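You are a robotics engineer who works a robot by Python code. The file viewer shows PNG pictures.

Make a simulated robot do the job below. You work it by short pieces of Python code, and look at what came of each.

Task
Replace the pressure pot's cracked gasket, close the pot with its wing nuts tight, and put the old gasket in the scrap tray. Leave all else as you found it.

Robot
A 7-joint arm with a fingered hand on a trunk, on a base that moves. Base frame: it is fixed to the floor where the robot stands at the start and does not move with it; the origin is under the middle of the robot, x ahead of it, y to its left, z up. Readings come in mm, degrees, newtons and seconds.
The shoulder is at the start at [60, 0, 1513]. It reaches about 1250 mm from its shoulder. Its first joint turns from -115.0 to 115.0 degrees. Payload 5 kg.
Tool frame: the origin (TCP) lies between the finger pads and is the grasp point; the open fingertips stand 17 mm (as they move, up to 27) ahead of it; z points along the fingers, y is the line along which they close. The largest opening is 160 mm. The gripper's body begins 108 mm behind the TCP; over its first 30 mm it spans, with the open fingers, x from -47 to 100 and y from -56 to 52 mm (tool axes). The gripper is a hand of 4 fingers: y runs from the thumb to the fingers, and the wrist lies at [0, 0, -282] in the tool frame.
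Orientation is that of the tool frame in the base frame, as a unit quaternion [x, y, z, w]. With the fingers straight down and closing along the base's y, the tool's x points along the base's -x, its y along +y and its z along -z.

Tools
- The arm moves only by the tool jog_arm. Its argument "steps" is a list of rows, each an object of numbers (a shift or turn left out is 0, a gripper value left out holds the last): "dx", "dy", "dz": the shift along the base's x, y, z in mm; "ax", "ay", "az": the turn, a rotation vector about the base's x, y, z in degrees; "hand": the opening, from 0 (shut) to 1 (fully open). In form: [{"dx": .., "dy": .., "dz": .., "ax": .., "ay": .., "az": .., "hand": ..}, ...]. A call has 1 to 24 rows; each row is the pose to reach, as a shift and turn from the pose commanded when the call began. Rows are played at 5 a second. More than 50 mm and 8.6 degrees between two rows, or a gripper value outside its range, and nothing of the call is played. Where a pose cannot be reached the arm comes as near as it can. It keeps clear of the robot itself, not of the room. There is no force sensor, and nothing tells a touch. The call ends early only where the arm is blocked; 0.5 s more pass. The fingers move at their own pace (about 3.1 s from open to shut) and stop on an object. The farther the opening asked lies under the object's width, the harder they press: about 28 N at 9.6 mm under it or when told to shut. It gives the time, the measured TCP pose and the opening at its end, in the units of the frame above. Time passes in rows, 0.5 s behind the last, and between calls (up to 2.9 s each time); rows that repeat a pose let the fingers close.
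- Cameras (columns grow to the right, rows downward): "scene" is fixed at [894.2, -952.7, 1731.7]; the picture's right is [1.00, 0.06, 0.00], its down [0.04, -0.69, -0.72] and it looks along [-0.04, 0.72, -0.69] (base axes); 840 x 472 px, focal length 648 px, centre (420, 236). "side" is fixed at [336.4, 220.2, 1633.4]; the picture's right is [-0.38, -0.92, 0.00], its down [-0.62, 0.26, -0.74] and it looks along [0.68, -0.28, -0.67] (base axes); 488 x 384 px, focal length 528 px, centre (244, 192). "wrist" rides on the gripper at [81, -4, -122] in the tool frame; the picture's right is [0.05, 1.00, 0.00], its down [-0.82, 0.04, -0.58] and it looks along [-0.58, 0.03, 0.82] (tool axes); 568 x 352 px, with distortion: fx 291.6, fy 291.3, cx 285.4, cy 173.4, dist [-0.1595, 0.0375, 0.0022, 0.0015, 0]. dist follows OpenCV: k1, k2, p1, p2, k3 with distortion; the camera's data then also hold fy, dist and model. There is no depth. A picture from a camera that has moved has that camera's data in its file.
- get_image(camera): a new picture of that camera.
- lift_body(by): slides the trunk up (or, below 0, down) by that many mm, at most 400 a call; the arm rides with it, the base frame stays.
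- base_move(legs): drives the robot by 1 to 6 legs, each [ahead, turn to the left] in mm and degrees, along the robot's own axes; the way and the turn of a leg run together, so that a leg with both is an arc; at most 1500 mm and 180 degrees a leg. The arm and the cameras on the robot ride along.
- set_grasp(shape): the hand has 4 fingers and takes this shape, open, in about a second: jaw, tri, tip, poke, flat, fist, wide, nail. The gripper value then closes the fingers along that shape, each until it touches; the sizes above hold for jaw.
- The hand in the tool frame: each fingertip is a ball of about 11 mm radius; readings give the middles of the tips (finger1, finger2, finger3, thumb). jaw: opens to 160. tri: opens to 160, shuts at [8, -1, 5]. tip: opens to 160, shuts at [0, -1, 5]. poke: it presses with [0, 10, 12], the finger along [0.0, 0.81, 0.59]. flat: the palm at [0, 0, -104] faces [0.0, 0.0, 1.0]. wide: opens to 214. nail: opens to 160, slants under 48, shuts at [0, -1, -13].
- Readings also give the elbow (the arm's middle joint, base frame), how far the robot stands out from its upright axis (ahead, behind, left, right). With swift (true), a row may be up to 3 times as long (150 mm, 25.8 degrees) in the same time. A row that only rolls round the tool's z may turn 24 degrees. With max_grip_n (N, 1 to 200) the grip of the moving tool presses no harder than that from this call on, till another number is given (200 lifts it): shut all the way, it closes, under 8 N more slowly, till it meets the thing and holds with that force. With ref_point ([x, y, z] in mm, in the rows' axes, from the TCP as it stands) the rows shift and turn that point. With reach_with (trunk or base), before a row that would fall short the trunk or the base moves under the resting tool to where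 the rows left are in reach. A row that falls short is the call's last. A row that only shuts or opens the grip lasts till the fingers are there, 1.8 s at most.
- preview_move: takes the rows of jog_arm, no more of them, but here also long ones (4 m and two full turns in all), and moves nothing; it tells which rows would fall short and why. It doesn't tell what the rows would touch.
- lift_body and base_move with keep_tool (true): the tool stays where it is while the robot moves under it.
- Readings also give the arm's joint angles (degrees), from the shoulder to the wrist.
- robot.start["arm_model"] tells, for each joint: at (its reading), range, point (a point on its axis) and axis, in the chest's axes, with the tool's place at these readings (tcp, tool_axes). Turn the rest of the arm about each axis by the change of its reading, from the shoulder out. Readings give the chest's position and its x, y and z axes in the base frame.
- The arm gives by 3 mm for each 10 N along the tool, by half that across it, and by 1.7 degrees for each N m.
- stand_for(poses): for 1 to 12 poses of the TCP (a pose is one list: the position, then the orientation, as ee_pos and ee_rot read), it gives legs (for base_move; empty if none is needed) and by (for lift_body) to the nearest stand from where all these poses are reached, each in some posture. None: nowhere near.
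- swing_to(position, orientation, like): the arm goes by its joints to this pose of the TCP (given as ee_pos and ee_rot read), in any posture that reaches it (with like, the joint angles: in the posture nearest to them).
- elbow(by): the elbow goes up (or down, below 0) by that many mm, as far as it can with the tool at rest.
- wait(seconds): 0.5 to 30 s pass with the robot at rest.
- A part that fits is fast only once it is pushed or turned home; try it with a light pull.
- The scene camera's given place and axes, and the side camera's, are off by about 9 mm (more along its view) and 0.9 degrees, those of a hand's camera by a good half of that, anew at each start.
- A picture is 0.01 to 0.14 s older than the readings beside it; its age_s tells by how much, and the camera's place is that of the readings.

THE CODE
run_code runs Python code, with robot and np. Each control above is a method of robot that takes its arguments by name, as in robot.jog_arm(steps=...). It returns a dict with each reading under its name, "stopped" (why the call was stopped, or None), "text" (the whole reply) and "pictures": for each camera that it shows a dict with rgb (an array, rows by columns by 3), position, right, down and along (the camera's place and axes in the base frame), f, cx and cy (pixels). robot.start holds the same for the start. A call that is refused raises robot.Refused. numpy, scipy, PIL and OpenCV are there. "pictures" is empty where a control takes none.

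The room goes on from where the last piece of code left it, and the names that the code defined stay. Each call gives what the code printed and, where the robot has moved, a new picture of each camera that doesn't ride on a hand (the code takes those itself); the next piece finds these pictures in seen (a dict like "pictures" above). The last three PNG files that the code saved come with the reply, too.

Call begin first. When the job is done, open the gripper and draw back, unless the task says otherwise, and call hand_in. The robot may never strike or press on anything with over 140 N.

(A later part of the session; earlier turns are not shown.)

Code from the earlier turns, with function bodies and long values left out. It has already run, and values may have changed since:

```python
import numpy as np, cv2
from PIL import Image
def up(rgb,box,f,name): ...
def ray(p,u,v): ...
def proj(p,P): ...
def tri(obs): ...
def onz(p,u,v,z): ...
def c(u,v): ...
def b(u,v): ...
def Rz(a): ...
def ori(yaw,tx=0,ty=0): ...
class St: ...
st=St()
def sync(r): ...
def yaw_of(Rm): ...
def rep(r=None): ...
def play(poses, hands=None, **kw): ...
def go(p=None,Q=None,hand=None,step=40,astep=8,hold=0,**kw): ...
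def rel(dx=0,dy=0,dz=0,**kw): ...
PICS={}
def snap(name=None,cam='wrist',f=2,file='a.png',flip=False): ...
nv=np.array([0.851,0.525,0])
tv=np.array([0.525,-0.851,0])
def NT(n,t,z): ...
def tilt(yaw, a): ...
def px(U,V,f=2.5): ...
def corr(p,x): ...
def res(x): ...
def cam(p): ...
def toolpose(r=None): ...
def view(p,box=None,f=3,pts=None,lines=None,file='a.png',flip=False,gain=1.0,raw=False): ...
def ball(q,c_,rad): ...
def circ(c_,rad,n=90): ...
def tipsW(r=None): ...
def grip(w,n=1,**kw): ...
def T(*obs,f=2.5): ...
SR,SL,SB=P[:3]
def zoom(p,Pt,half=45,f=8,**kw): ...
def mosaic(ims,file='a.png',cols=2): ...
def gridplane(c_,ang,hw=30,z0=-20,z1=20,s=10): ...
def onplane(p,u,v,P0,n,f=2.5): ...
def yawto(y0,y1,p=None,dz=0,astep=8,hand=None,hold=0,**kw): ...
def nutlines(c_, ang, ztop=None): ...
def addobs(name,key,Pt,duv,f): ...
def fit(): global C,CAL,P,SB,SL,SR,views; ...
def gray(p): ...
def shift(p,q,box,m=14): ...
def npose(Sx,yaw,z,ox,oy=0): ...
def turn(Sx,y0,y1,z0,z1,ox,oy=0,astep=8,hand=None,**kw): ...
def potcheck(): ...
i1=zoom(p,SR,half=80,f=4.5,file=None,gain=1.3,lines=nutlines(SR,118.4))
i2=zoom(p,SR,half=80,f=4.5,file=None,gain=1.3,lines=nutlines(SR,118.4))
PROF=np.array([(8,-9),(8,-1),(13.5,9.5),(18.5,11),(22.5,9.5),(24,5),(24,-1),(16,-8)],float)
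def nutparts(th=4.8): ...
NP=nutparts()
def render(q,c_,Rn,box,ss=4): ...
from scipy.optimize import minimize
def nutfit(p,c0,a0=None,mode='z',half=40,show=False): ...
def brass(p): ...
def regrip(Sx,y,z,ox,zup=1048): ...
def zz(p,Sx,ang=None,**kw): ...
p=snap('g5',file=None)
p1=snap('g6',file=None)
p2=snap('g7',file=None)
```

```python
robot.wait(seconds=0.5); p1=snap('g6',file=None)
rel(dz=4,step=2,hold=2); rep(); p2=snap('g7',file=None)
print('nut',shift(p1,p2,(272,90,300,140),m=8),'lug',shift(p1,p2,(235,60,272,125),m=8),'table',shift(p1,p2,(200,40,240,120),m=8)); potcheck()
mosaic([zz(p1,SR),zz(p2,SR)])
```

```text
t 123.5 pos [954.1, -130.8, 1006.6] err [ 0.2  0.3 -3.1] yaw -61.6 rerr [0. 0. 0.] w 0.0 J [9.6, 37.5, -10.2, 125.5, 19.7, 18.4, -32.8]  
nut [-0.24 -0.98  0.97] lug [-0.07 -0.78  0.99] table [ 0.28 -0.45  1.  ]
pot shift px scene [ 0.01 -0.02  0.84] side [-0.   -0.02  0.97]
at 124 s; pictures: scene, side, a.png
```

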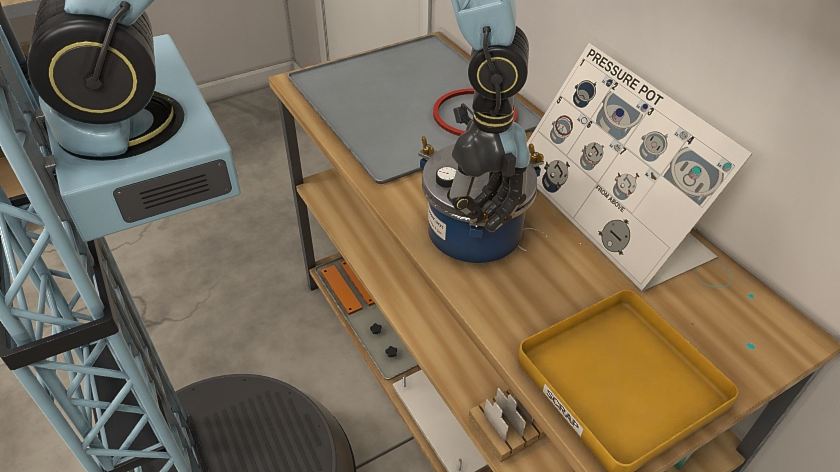

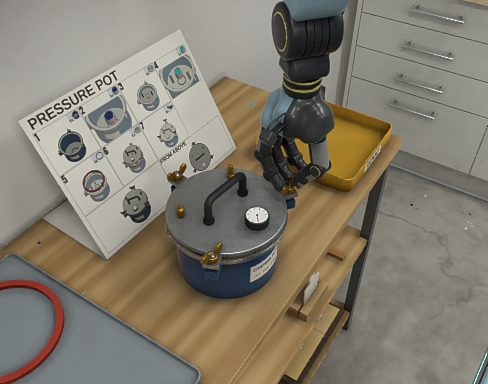

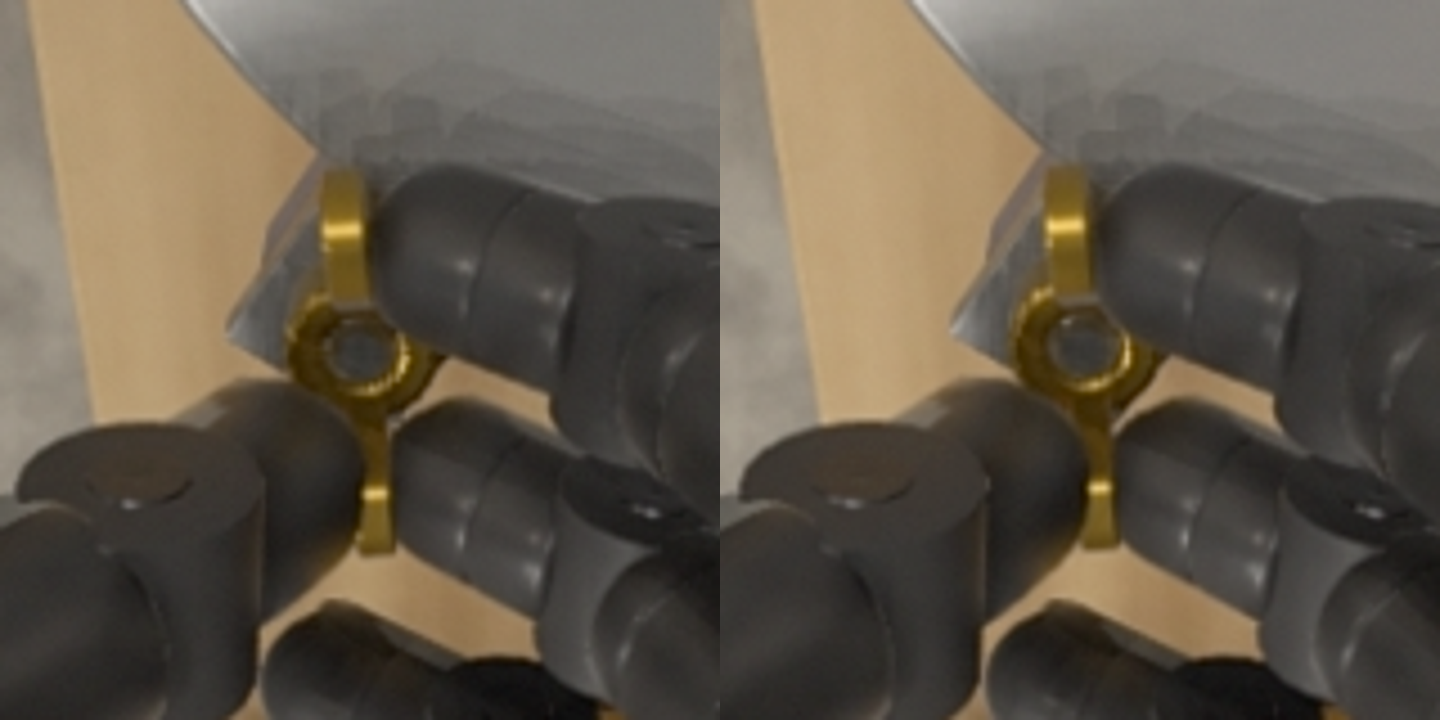

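```python
rel(dz=-4,step=2)
def pulltest(dz=3.5):
    robot.wait(seconds=0.5); p1=snap(file=None); z1=st.r['ee_pos'][2]
    rel(dz=dz,step=2,hold=2); p2=snap(file=None)
    # background movement seen by the hand camera, beside the nut
    sh=shift(p1,p2,(215,45,268,125),m=9); sn=shift(p1,p2,(272,90,300,140),m=8)
    print('  pull: dz meas %.1f err %.1f'%(st.r['ee_pos'][2]-z1,st.r['ee_pos'][2]-st.p[2]),'lug',sh,'nut',sn)
    return sh,sn,p1,p2
def stroke_off(Sx,z,ystart,yend,ims):
    # hand is open round the nut
    p=snap(file=None); c_,a,e=nutfit(p,Sx+[0,0,z-1003.5]); 
    y0=ystart+((a-ystart+90)%180-90)
    print('nut',c_.round(1),'ang %.1f'%a,'err %.0f'%e,'grip at yaw %.1f'%y0); ims.append(zz(p,Sx))
    regrip(Sx,y0,z,15); grip(0,2,max_grip_n=15)
    turn(Sx,y0,yend,z,z+0.7,15,astep=7.2)
    sh,sn,p1,p2=pulltest()
    free=sh[1]-sn[1]<-1.8
    if not free: rel(dz=-3.5,step=2); grip(30,2)
    else: ims.append(zz(p2,Sx))
    return free
grip(30,2); ims=[]; z=1005.0
for k in range(2):
    free=stroke_off(SR,z,-231,-61.6,ims); z+=0.7
    if free: break
print(free,z); potcheck(); p=snap('g8',file=None); ims.append(zz(p,SR)); print(nutfit(p,SR)); mosaic(ims)
```

```text
nut [ 946.3 -118.2  991.9] ang 126.6 err 240 grip at yaw -233.4
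  pull: dz meas 1.3 err -2.4 lug [ 0.   -0.07  0.98] nut [-0.31 -0.7   0.97]
nut [ 946.3 -118.3  991.4] ang 128.3 err 213 grip at yaw -231.7
  pull: dz meas 2.2 err -2.1 lug [-0.03 -0.03  0.99] nut [-0.41 -0.55  0.98]
False 1006.4000000000001
pot shift px scene [-0.01  0.    0.79] side [-0.02 -0.02  0.97]
(array([ 947.26300115, -117.64240563,  989.34675057]), np.float64(128.17429676487387), np.float64(244.55345804831956))
at 160 s; pictures: scene, side, a.png
```

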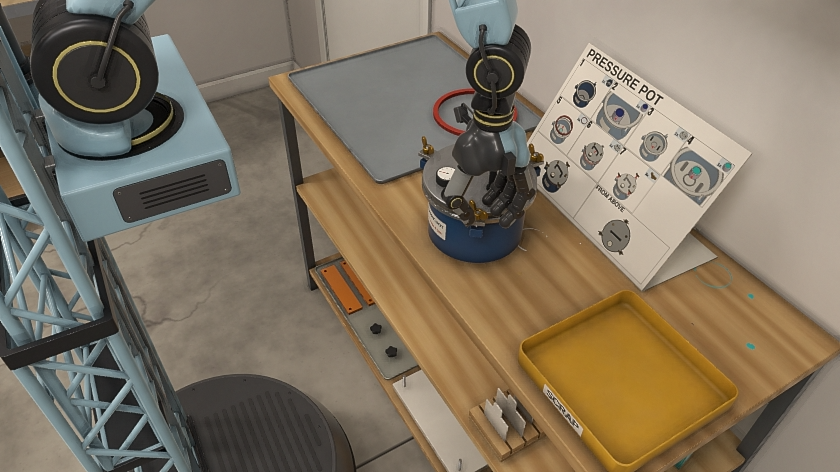

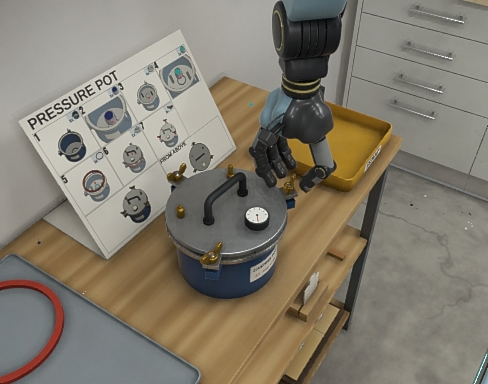

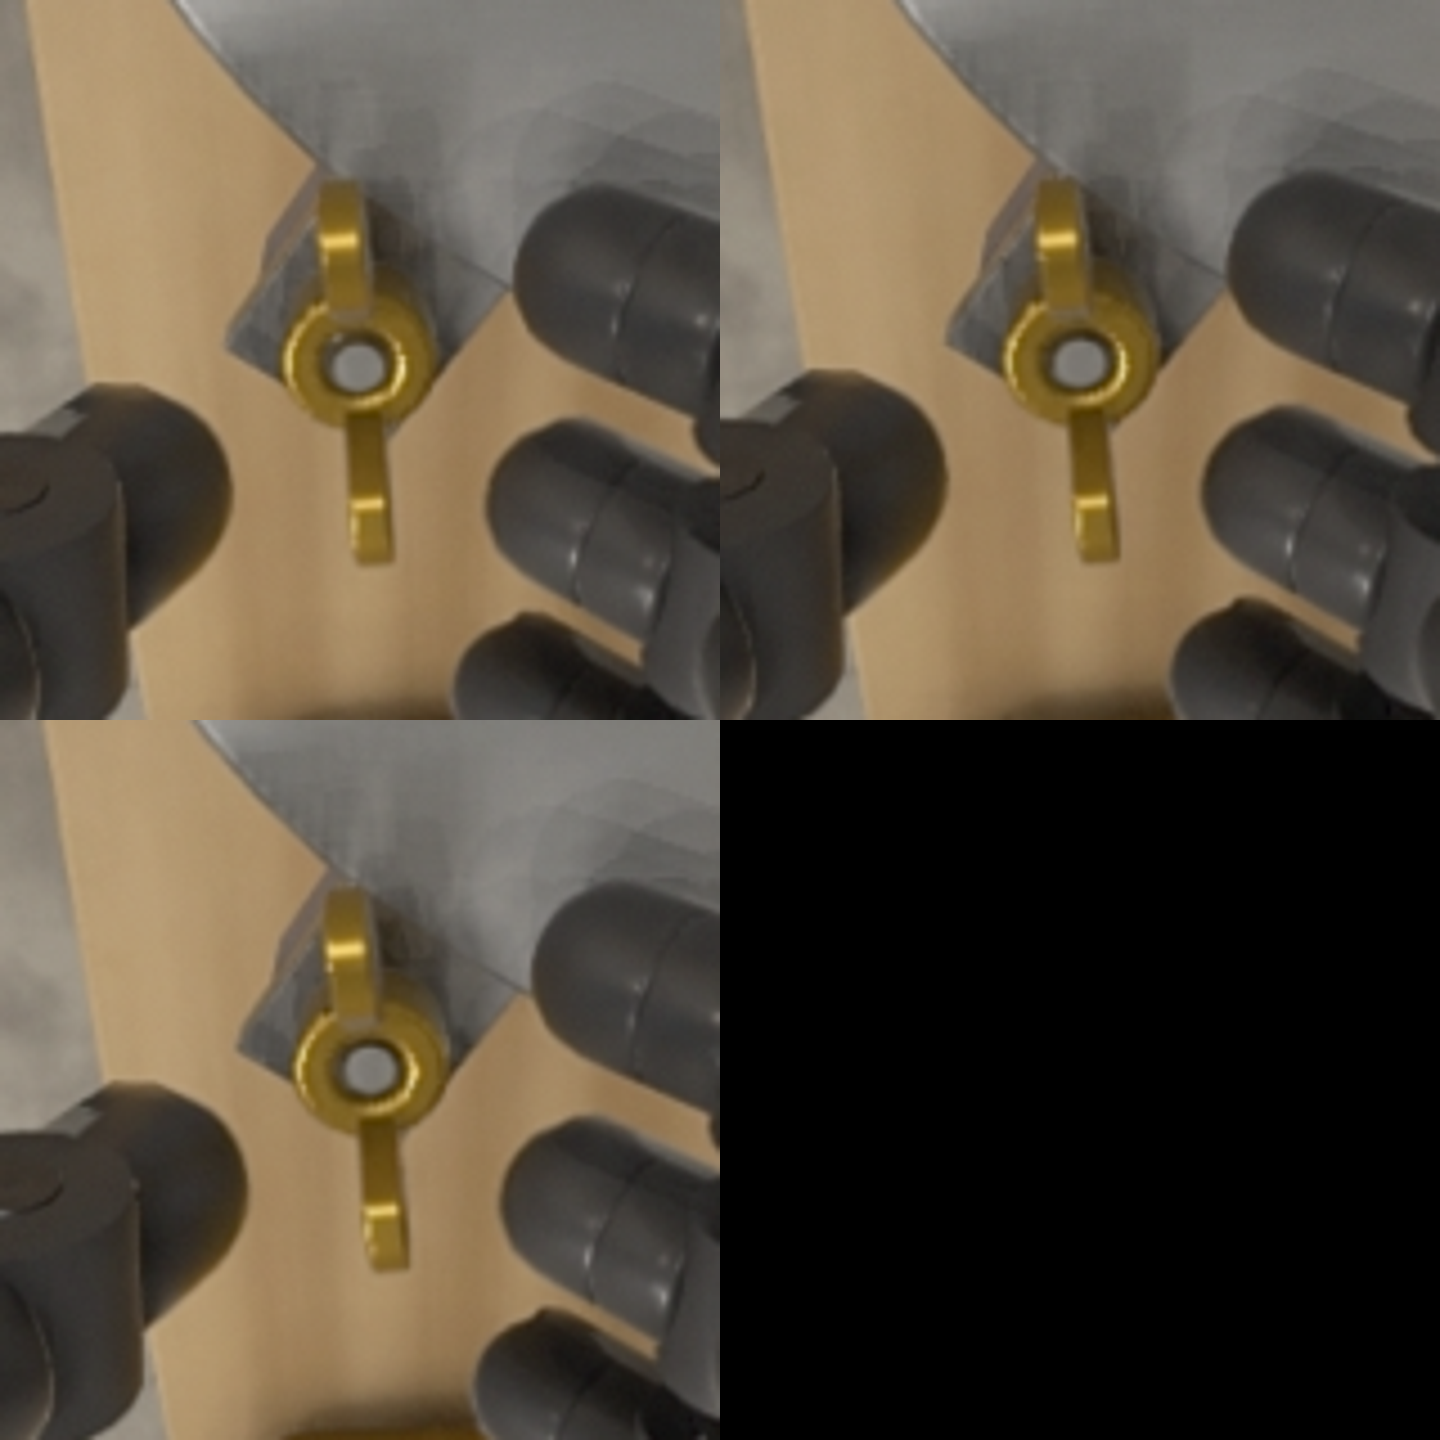

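```python
ims=[]; z=1006.0; nstroke=4
for k in range(3):
    free=stroke_off(SR,z,-231,-61.6,ims); z+=0.6; nstroke+=1
    if free: break
print(free,z,nstroke); potcheck(); p=snap('g8',file=None); 
if not free: ims.append(zz(p,SR)); print(nutfit(p,SR))
mosaic(ims)
```

```text
nut [ 947.3 -117.6  989.5] ang 128.2 err 250 grip at yaw -231.8
  pull: dz meas 2.2 err -0.7 lug [ 0.04 -0.52  0.98] nut [-0.2  -0.82  0.98]
nut [ 947.  -117.8  991.5] ang 129.3 err 232 grip at yaw -230.7
  pull: dz meas 2.1 err 0.3 lug [ 0.25 -0.33  0.97] nut [ 0.18 -0.86  0.96]
nut [ 947.  -117.8  990.5] ang 128.8 err 264 grip at yaw -231.2
  pull: dz meas 2.9 err 0.5 lug [-0.02 -0.75  0.97] nut [ 0.28 -0.22  0.98]
False 1007.8000000000001 7
pot shift px scene [ 0.01 -0.01  0.79] side [-0.04 -0.04  0.97]
(array([ 946.54374944, -118.0854591 ,  989.91803584]), np.float64(129.6912334732553), np.float64(280.58709637307237))
at 212 s; pictures: scene, side, a.png
```

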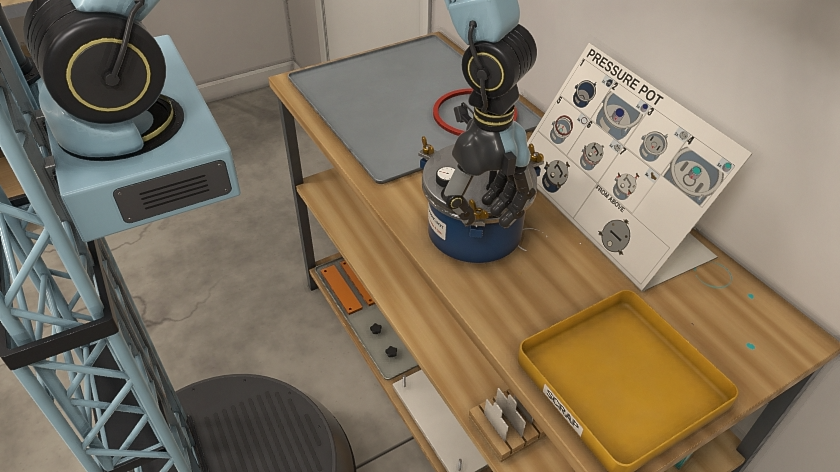

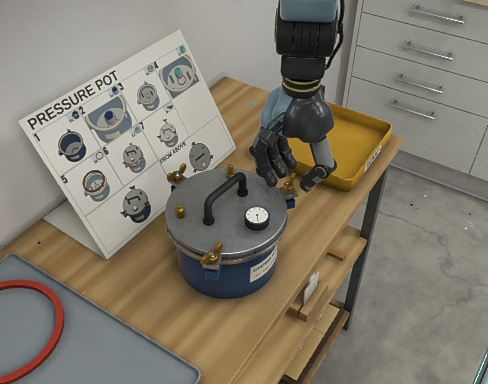

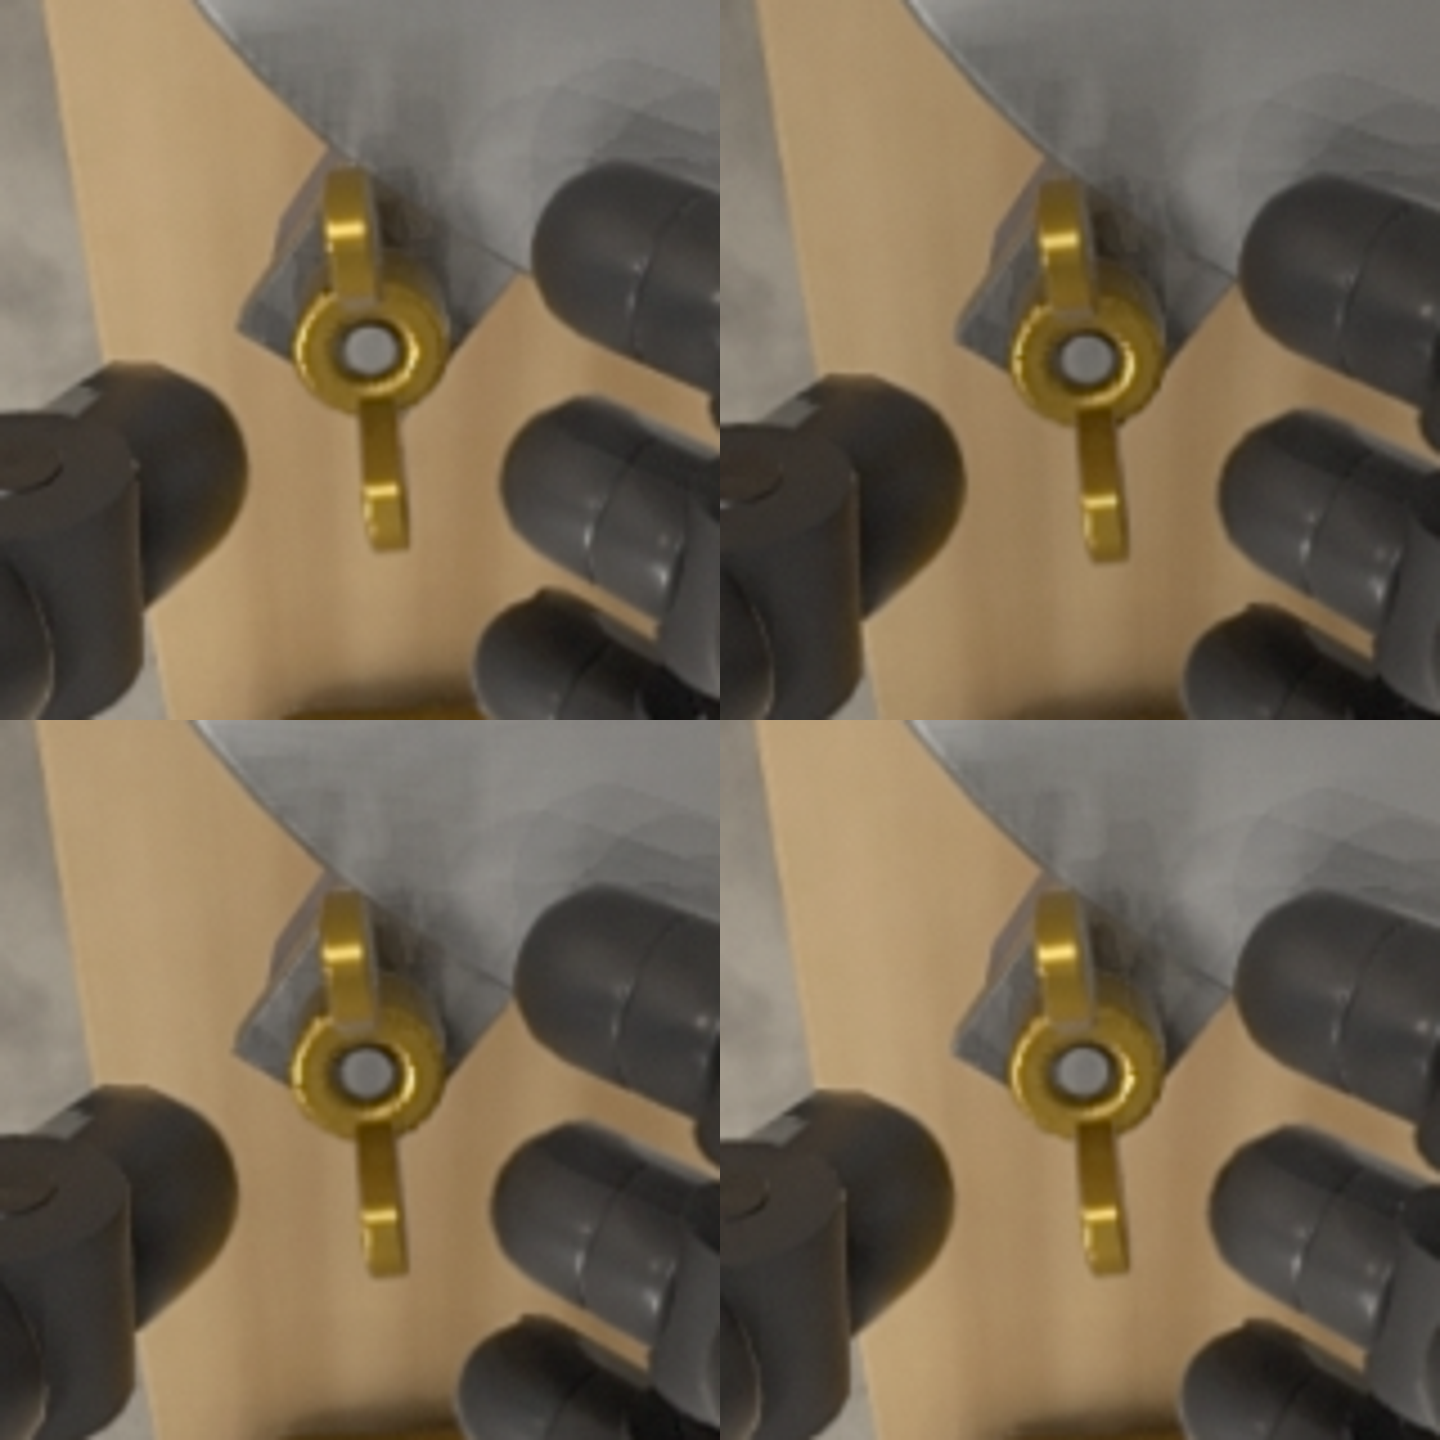

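```python
turn(SR,-61.6,-50.5,1006,1006,15); grip(0,2,max_grip_n=15); robot.wait(seconds=0.5); rep()
p1=snap(file=None); ims=[zz(p1,SR)]
for k in range(3):
    rel(dz=2,hold=2); rep(); p2=snap(file=None)
    print('nut',shift(p1,p2,(272,90,300,140),m=10),'post',shift(p1,p2,(360,5,440,70),m=10),'lug',shift(p1,p2,(245,85,268,125),m=10)); ims.append(zz(p2,SR))
    if st.r['ee_pos'][2]-st.p[2]<-3: break
mosaic(ims); view(p2,f=2,file='b.png'); potcheck()
```

```text
t 214.9 pos [956.1, -128.9, 1005.9] err [-0.2  0.6 -0.1] yaw -50.7 rerr [-0.2  0.1 -0.2] w 0.6 J [-3.4, 40.3, -25.2, 124.9, 42.9, 23.6, -64.2]  
t 216.2 pos [956.9, -128.6, 1006.9] err [ 0.6  0.9 -1.1] yaw -50.7 rerr [-0.2  0.1 -0.2] w 0.3 J [-3.5, 40.1, -25.4, 125.0, 42.8, 23.7, -64.1]  
nut [ 0.47 -0.1   0.98] post [-0.9  -0.29  1.  ] lug [ 0.51 -0.88  0.99]
t 216.9 pos [958.0, -127.8, 1008.9] err [ 1.7  1.7 -1.1] yaw -50.7 rerr [-0.2  0.1 -0.2] w 0.3 J [-3.8, 39.9, -25.7, 125.0, 42.6, 24.0, -63.9]  
nut [-0.56 -0.05  0.98] post [-2.65 -0.84  1.  ] lug [ 0.52 -2.26  0.97]
t 217.6 pos [956.8, -128.6, 1011.3] err [ 0.5  0.9 -0.7] yaw -50.7 rerr [-0.2  0.1 -0.2] w 0.0 J [-3.9, 39.8, -25.9, 125.0, 42.4, 24.2, -63.7]  
nut [-0.71 -0.15  0.97] post [-3.98 -1.53  1.  ] lug [ 0.57 -3.4   0.91]
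pot shift px scene [ 0.04 -0.03  0.86] side [-0.04 -0.04  0.97]
at 218 s; pictures: scene, side, a.png, b.png
```

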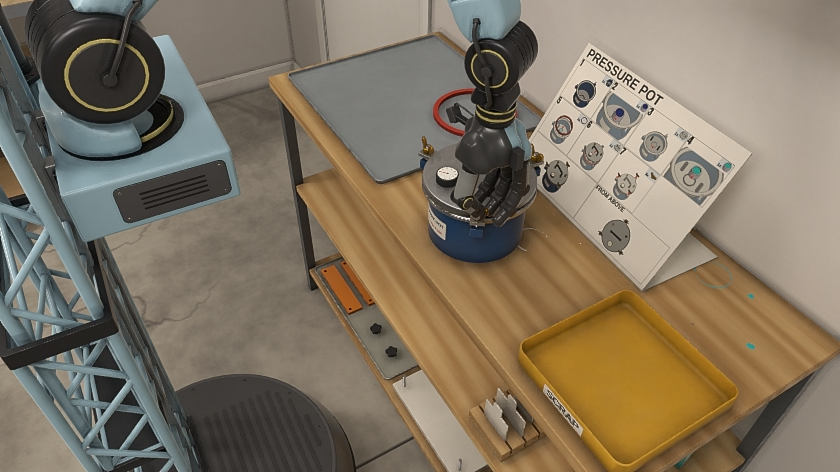

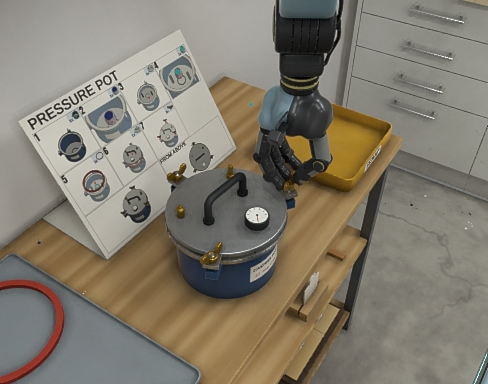

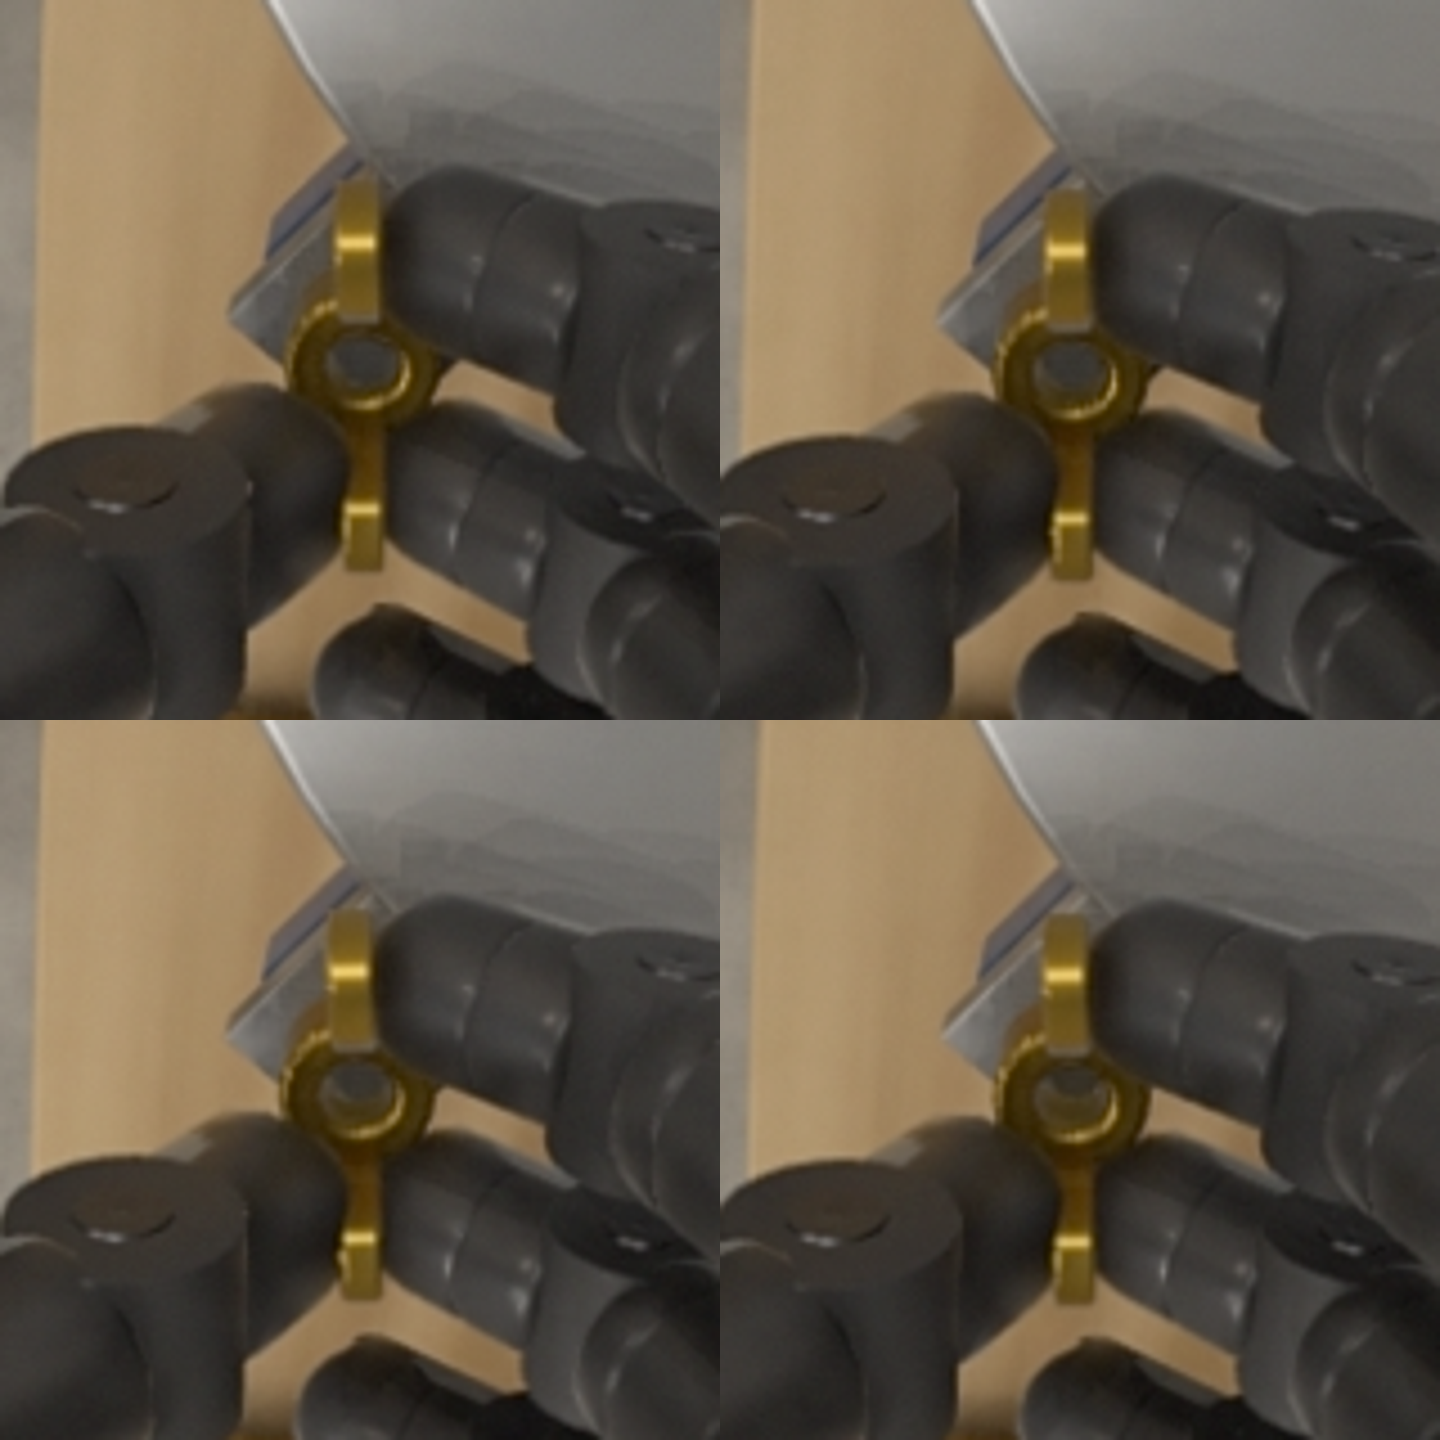

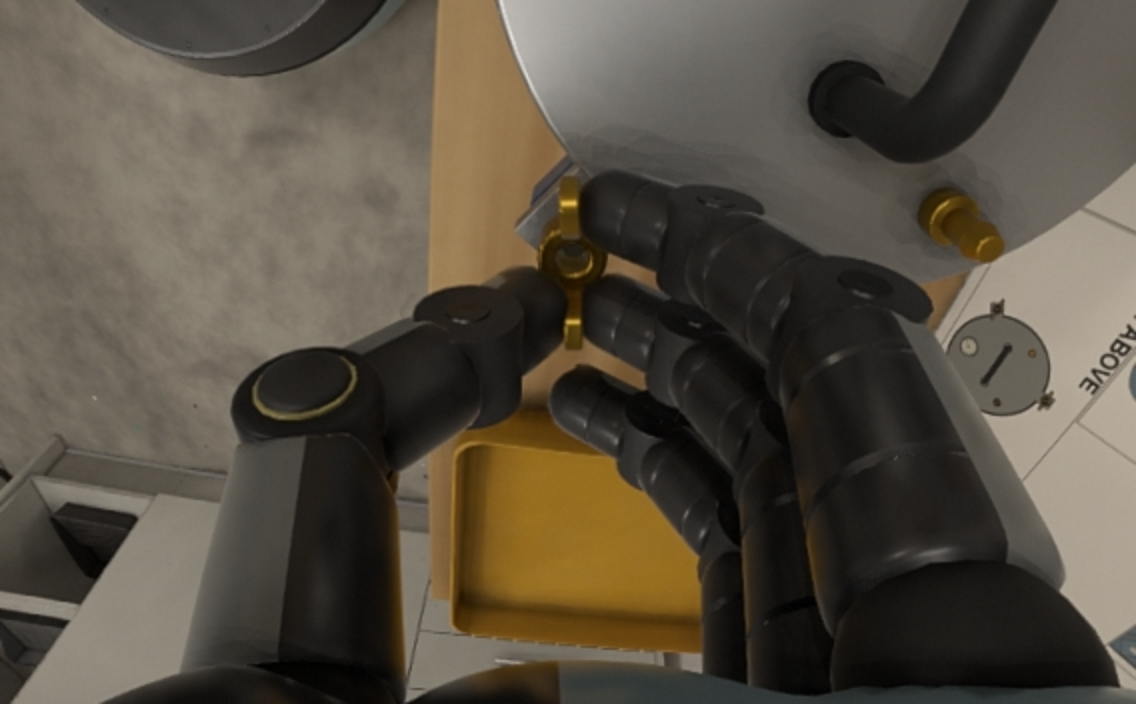

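```python
rel(dz=8,step=2,hold=1); p1=snap(file=None)
rel(dz=25,step=8,hold=1); rep(); p2=snap('held1',file=None); print(st.r['fingertips'])
def tz(p,Pt_tool=(15,0,10),**kw):
    p0,Q=toolpose(); return zoom(p,p0+Q.apply(Pt_tool),half=80,f=4.5,file=None,gain=1.3,**kw)
mosaic([zz(p1,SR),tz(p2)])
a=snap(cam='scene',file=None); b_=snap(cam='side',file=None)
mosaic([view(a,(440,150,540,250),7,file=None),view(b_,(240,120,340,220),7,file=None)],'b.png')
```

```text
t 219.9 pos [956.1, -128.9, 1044.0] err [-0.2  0.6 -1. ] yaw -50.7 rerr [-0.2  0.1 -0.2] w 0.3 J [-7.0, 36.6, -29.6, 125.4, 39.4, 27.4, -61.0]  
[[30.4, 8.0, 6.3], [0.5, 9.5, 6.7], [-30.6, 4.2, 3.7], [0.2, -13.9, 3.8]]
at 220 s; pictures: scene, side, a.png, b.png
```

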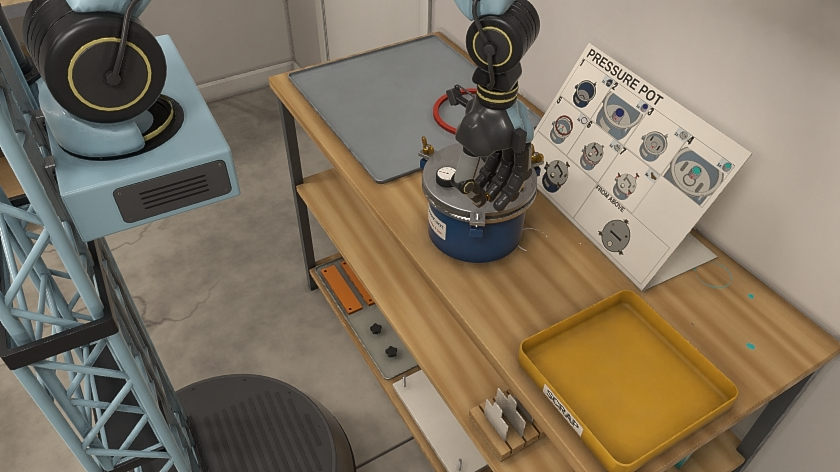

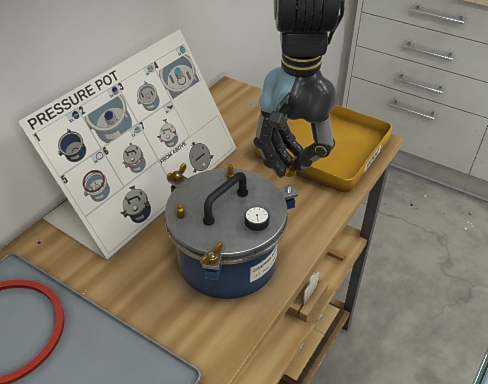

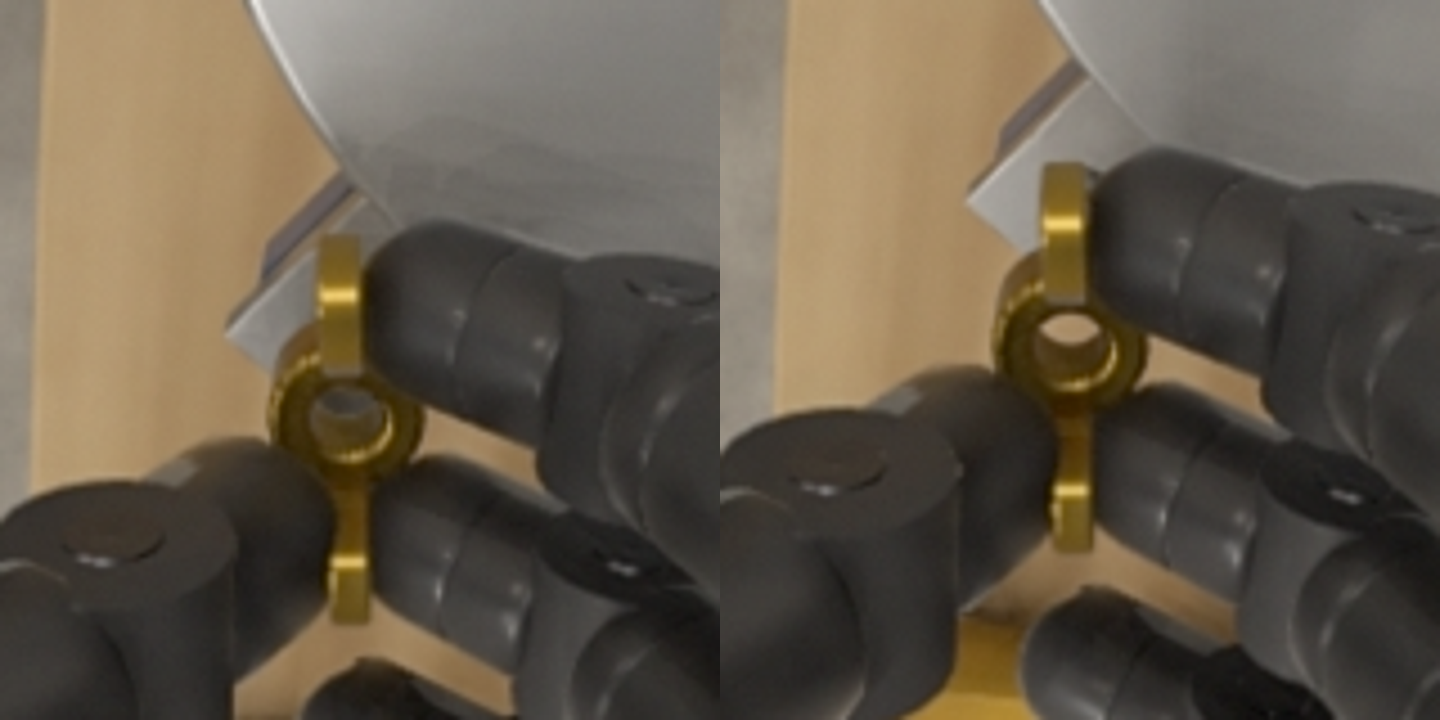

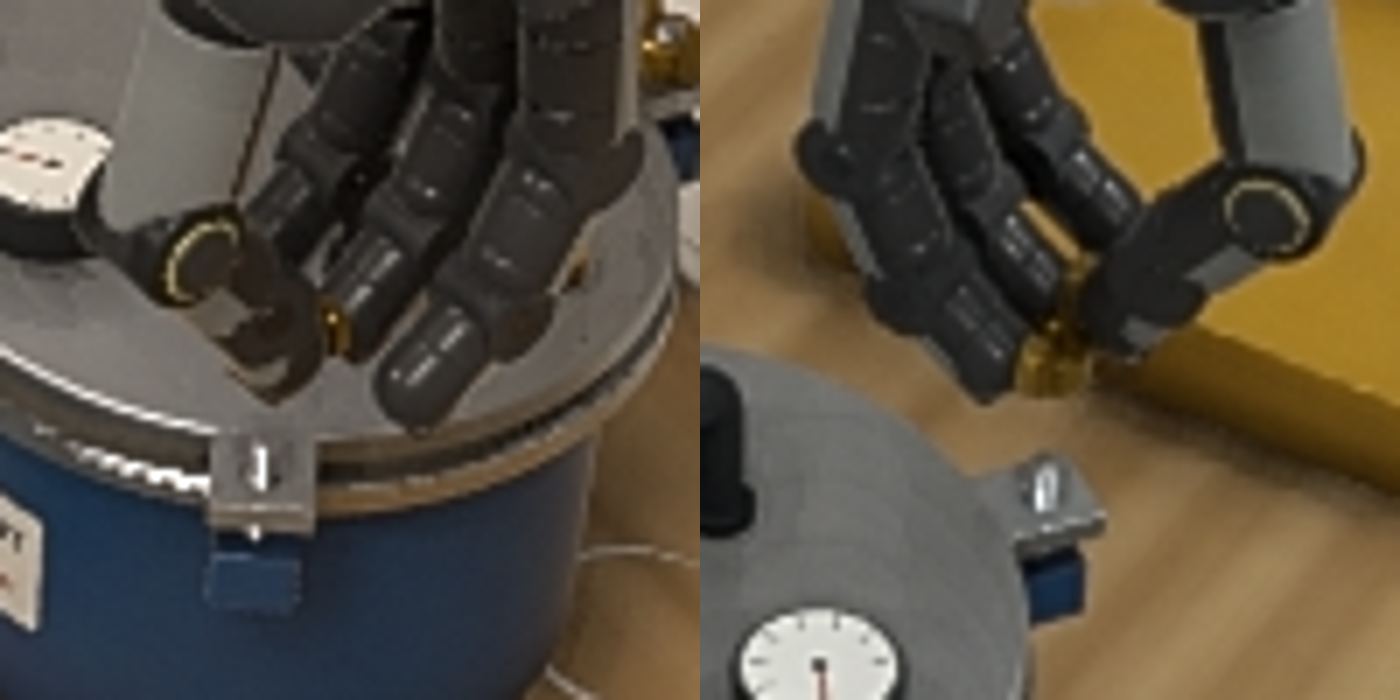

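```python
go([st.p[0],st.p[1],1085],step=20)
go(NT(760,230,1085),ori(-20),step=30); go(NT(760,200,1000),ori(32),step=30,hold=1); rep(); snap('m1',file='a.png',f=2.5)
go(NT(800,120,960),ori(-58),step=30,hold=1); rep(); snap('m2',file='b.png',f=2.5)
```

```text
t 226.2 pos [751.9, 228.1, 1001.9] err [ 0.1 -0.7  1.9] yaw 31.7 rerr [-0.   0.1 -0.3] w 0.0 J [-34.8, 40.8, -10.5, 118.1, 18.3, 22.6, -79.9]  
t 229.3 pos [741.8, 319.0, 961.0] err [-2.   1.1  1. ] yaw -58.0 rerr [-0.1 -0.1  0. ] w 0.1 J [-54.4, 53.5, -30.4, 106.1, 46.9, 33.8, -6.6]
at 229 s; pictures: scene, side, a.png, b.png
```

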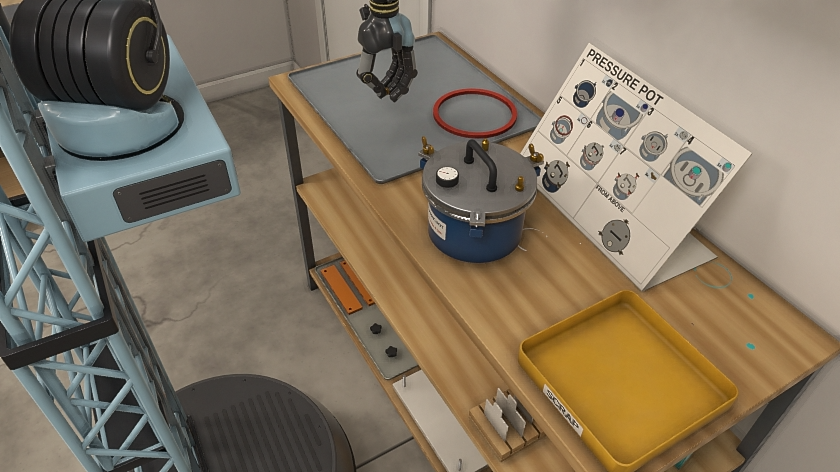

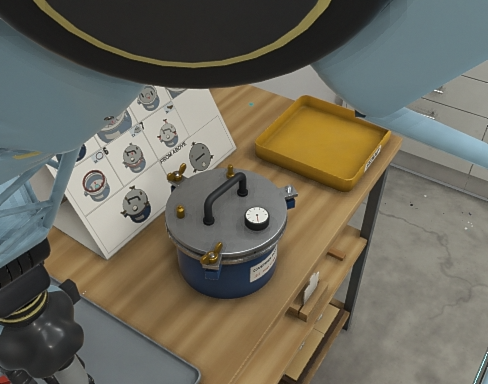

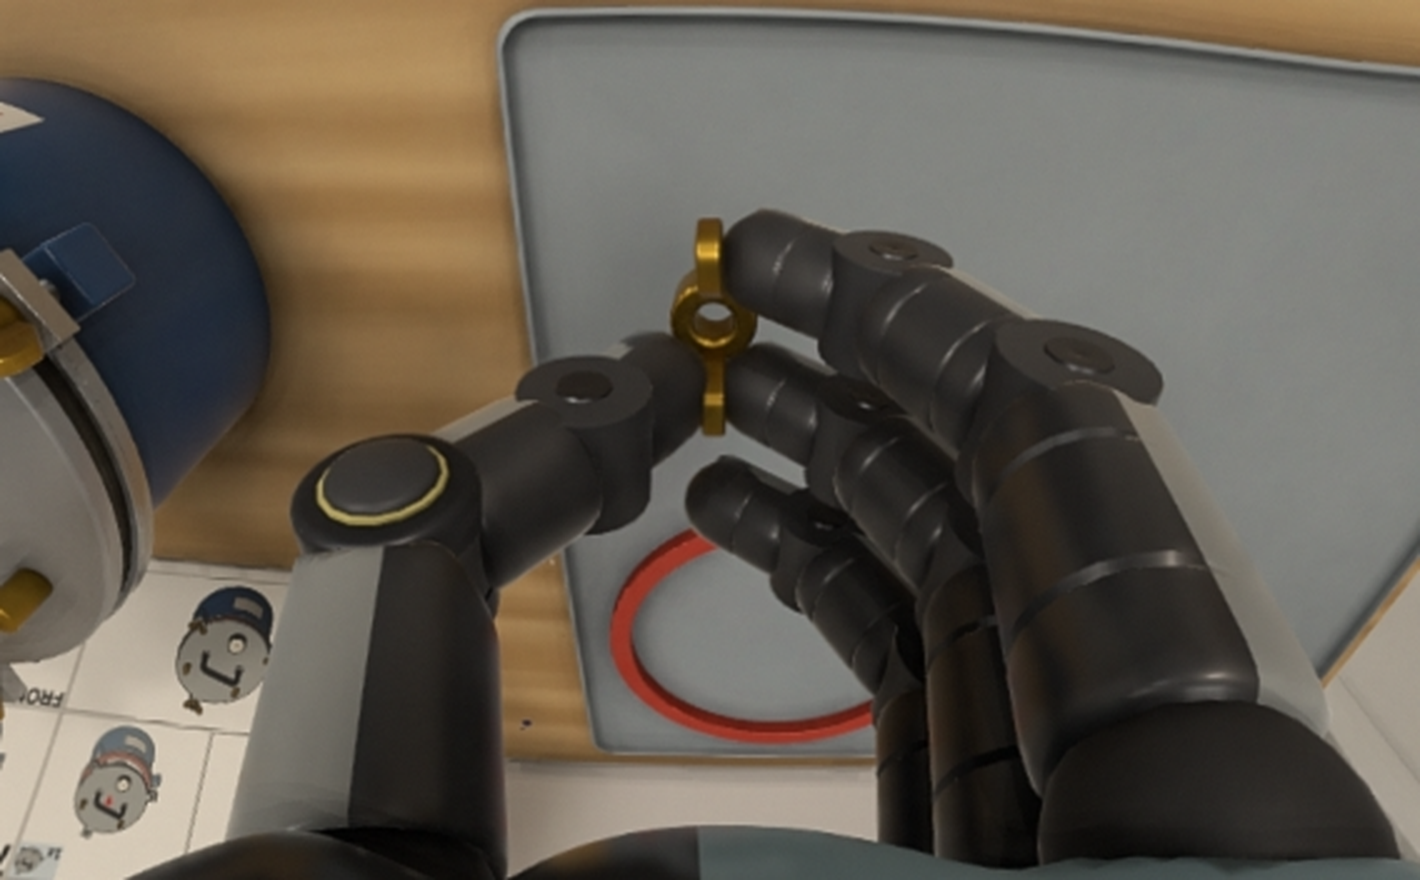

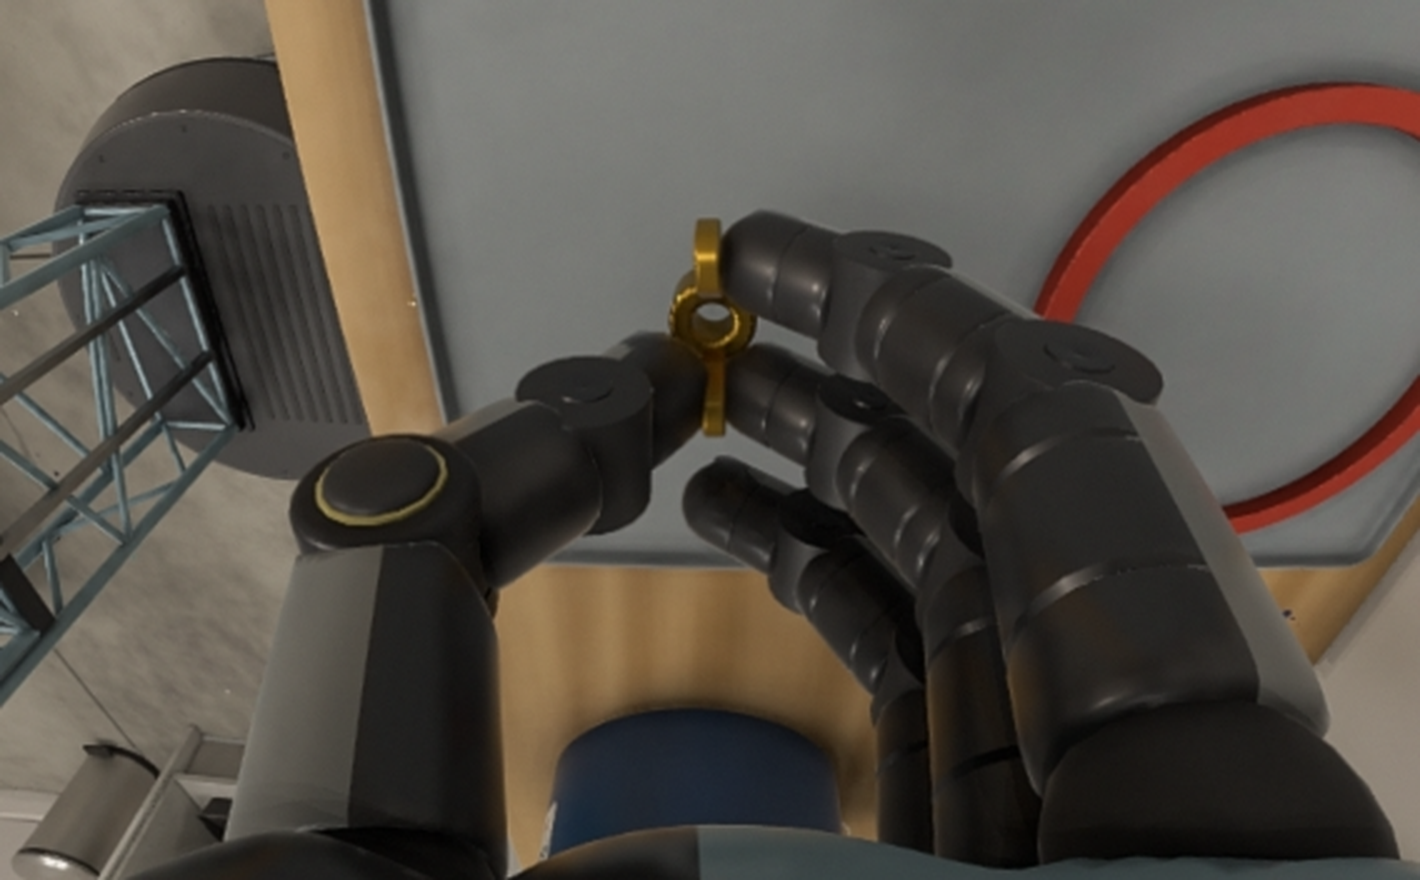

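```python
print('dot',T(('m1',526,723),('m2',1288,614),('v3',1319,351)))
print('speck',T(('v2',341,290),('v4',1081,207),('v5',948,303)))
print('speck2',T(('v2',537,124),('g0',409*1.25,37*1.25)))
def red(p):
    a=p['rgb'].astype(float)+1
    return np.clip((0.5-a[...,1]/a[...,0])/0.25+0.5,0,1)*(a[...,0]>50)
def ringrender(q,c_,ri,ro,h,shape,ss=3,Rn=None):
    M=np.zeros((shape[0]*ss,shape[1]*ss),np.uint8); t=np.linspace(0,2*np.pi,73)
    X=np.array([[r_*np.cos(a),r_*np.sin(a),z] for a in t for r_ in (ri,ro) for z in (0,h)])
    if Rn is not None: X=Rn.apply(X)
    X=X+c_
    uv=(((proj(q,X)+.5)*ss-.5)*16).clip(-1e5,1e5).round().astype(np.int32)
    Y=X-q['position']; ok=(Y@q['along'])/np.linalg.norm(Y,axis=1)>0.45
    for i in range(72):
        if ok[4*i:4*i+8].all(): cv2.fillConvexPoly(M,cv2.convexHull(uv[4*i:4*i+8]),255,8,4)
    return cv2.resize(M,(shape[1],shape[0]),interpolation=cv2.INTER_AREA)/255.
vs=['m1','m2','v2','v3','v5']; ms={v:red(PICS[v]) for v in vs}
wts={v:cv2.dilate((ms[v]>.5).astype(np.uint8),np.ones((7,7)))  for v in vs}
def f(x): return np.concatenate([(cv2.GaussianBlur(ringrender(cam(PICS[v]),x[:3],x[3],x[4],x[5],(352,568))-ms[v],(0,0),1.5))[wts[v]>0] for v in vs])
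def lsq(f,x0,h,it=15):
    x=np.array(x0,float)
    for k in range(it):
        r0=f(x); J=np.stack([(f(x+np.eye(len(x))[i]*h[i])-f(x-np.eye(len(x))[i]*h[i]))/(2*h[i]) for i in range(len(x))],1)
        x-=np.linalg.lstsq(J,r0,rcond=None)[0]
    return x,(f(x)**2).sum()
def nt(X): return np.array([X@nv,X@tv]).round(0)
pts=[onplane(PICS['v2'],u,v,[0,0,853],np.array([0,0,1.])) for u,v in ((593,745),(812,745),(703,686),(703,805))]; print(np.round(pts))
x,e=lsq(f,[*np.mean(pts,0)[:2],848,88,100,8],[.5]*6); print(x.round(1),e); GX=x
for n,u,v in (('m1',500,30),('m1',595,750),('m1',1400,72),('m2',1375,560),('m2',370,10)):
    print(nt(onplane(PICS[n],u,v,[0,0,849],np.array([0,0,1.]))))
print('gasket nt',nt(GX[:3]))
mosaic([view(PICS[v],f=1.4,file=None,lines=[circ(x[:3]+[0,0,x[5]],x[3]),circ(x[:3]+[0,0,x[5]],x[4])]) for v in vs[:4]])
```

```text
dot (array([1136.1,  333.2,  837.3]), [0.5, 1.5, 1.5])
speck (array([1087.5,  -33.6,  948.9]), [35.0, 44.9, 31.1])
speck2 (array([1042.3, -104.3,  815.1]), [0.3, 0.3])
[[1041.  402.  853.]
 [ 849.  392.  853.]
 [ 946.  308.  853.]
 [ 942.  505.  853.]]
[946.6 413.7 844.1  91.9 102.7   7. ] 279.60843721259636
[700. 282.]
[1152.  262.]
[679. -61.]
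[1158.  258.]
[687.  50.]
gasket nt [1023.  145.]
at 229 s; pictures: a.png
```

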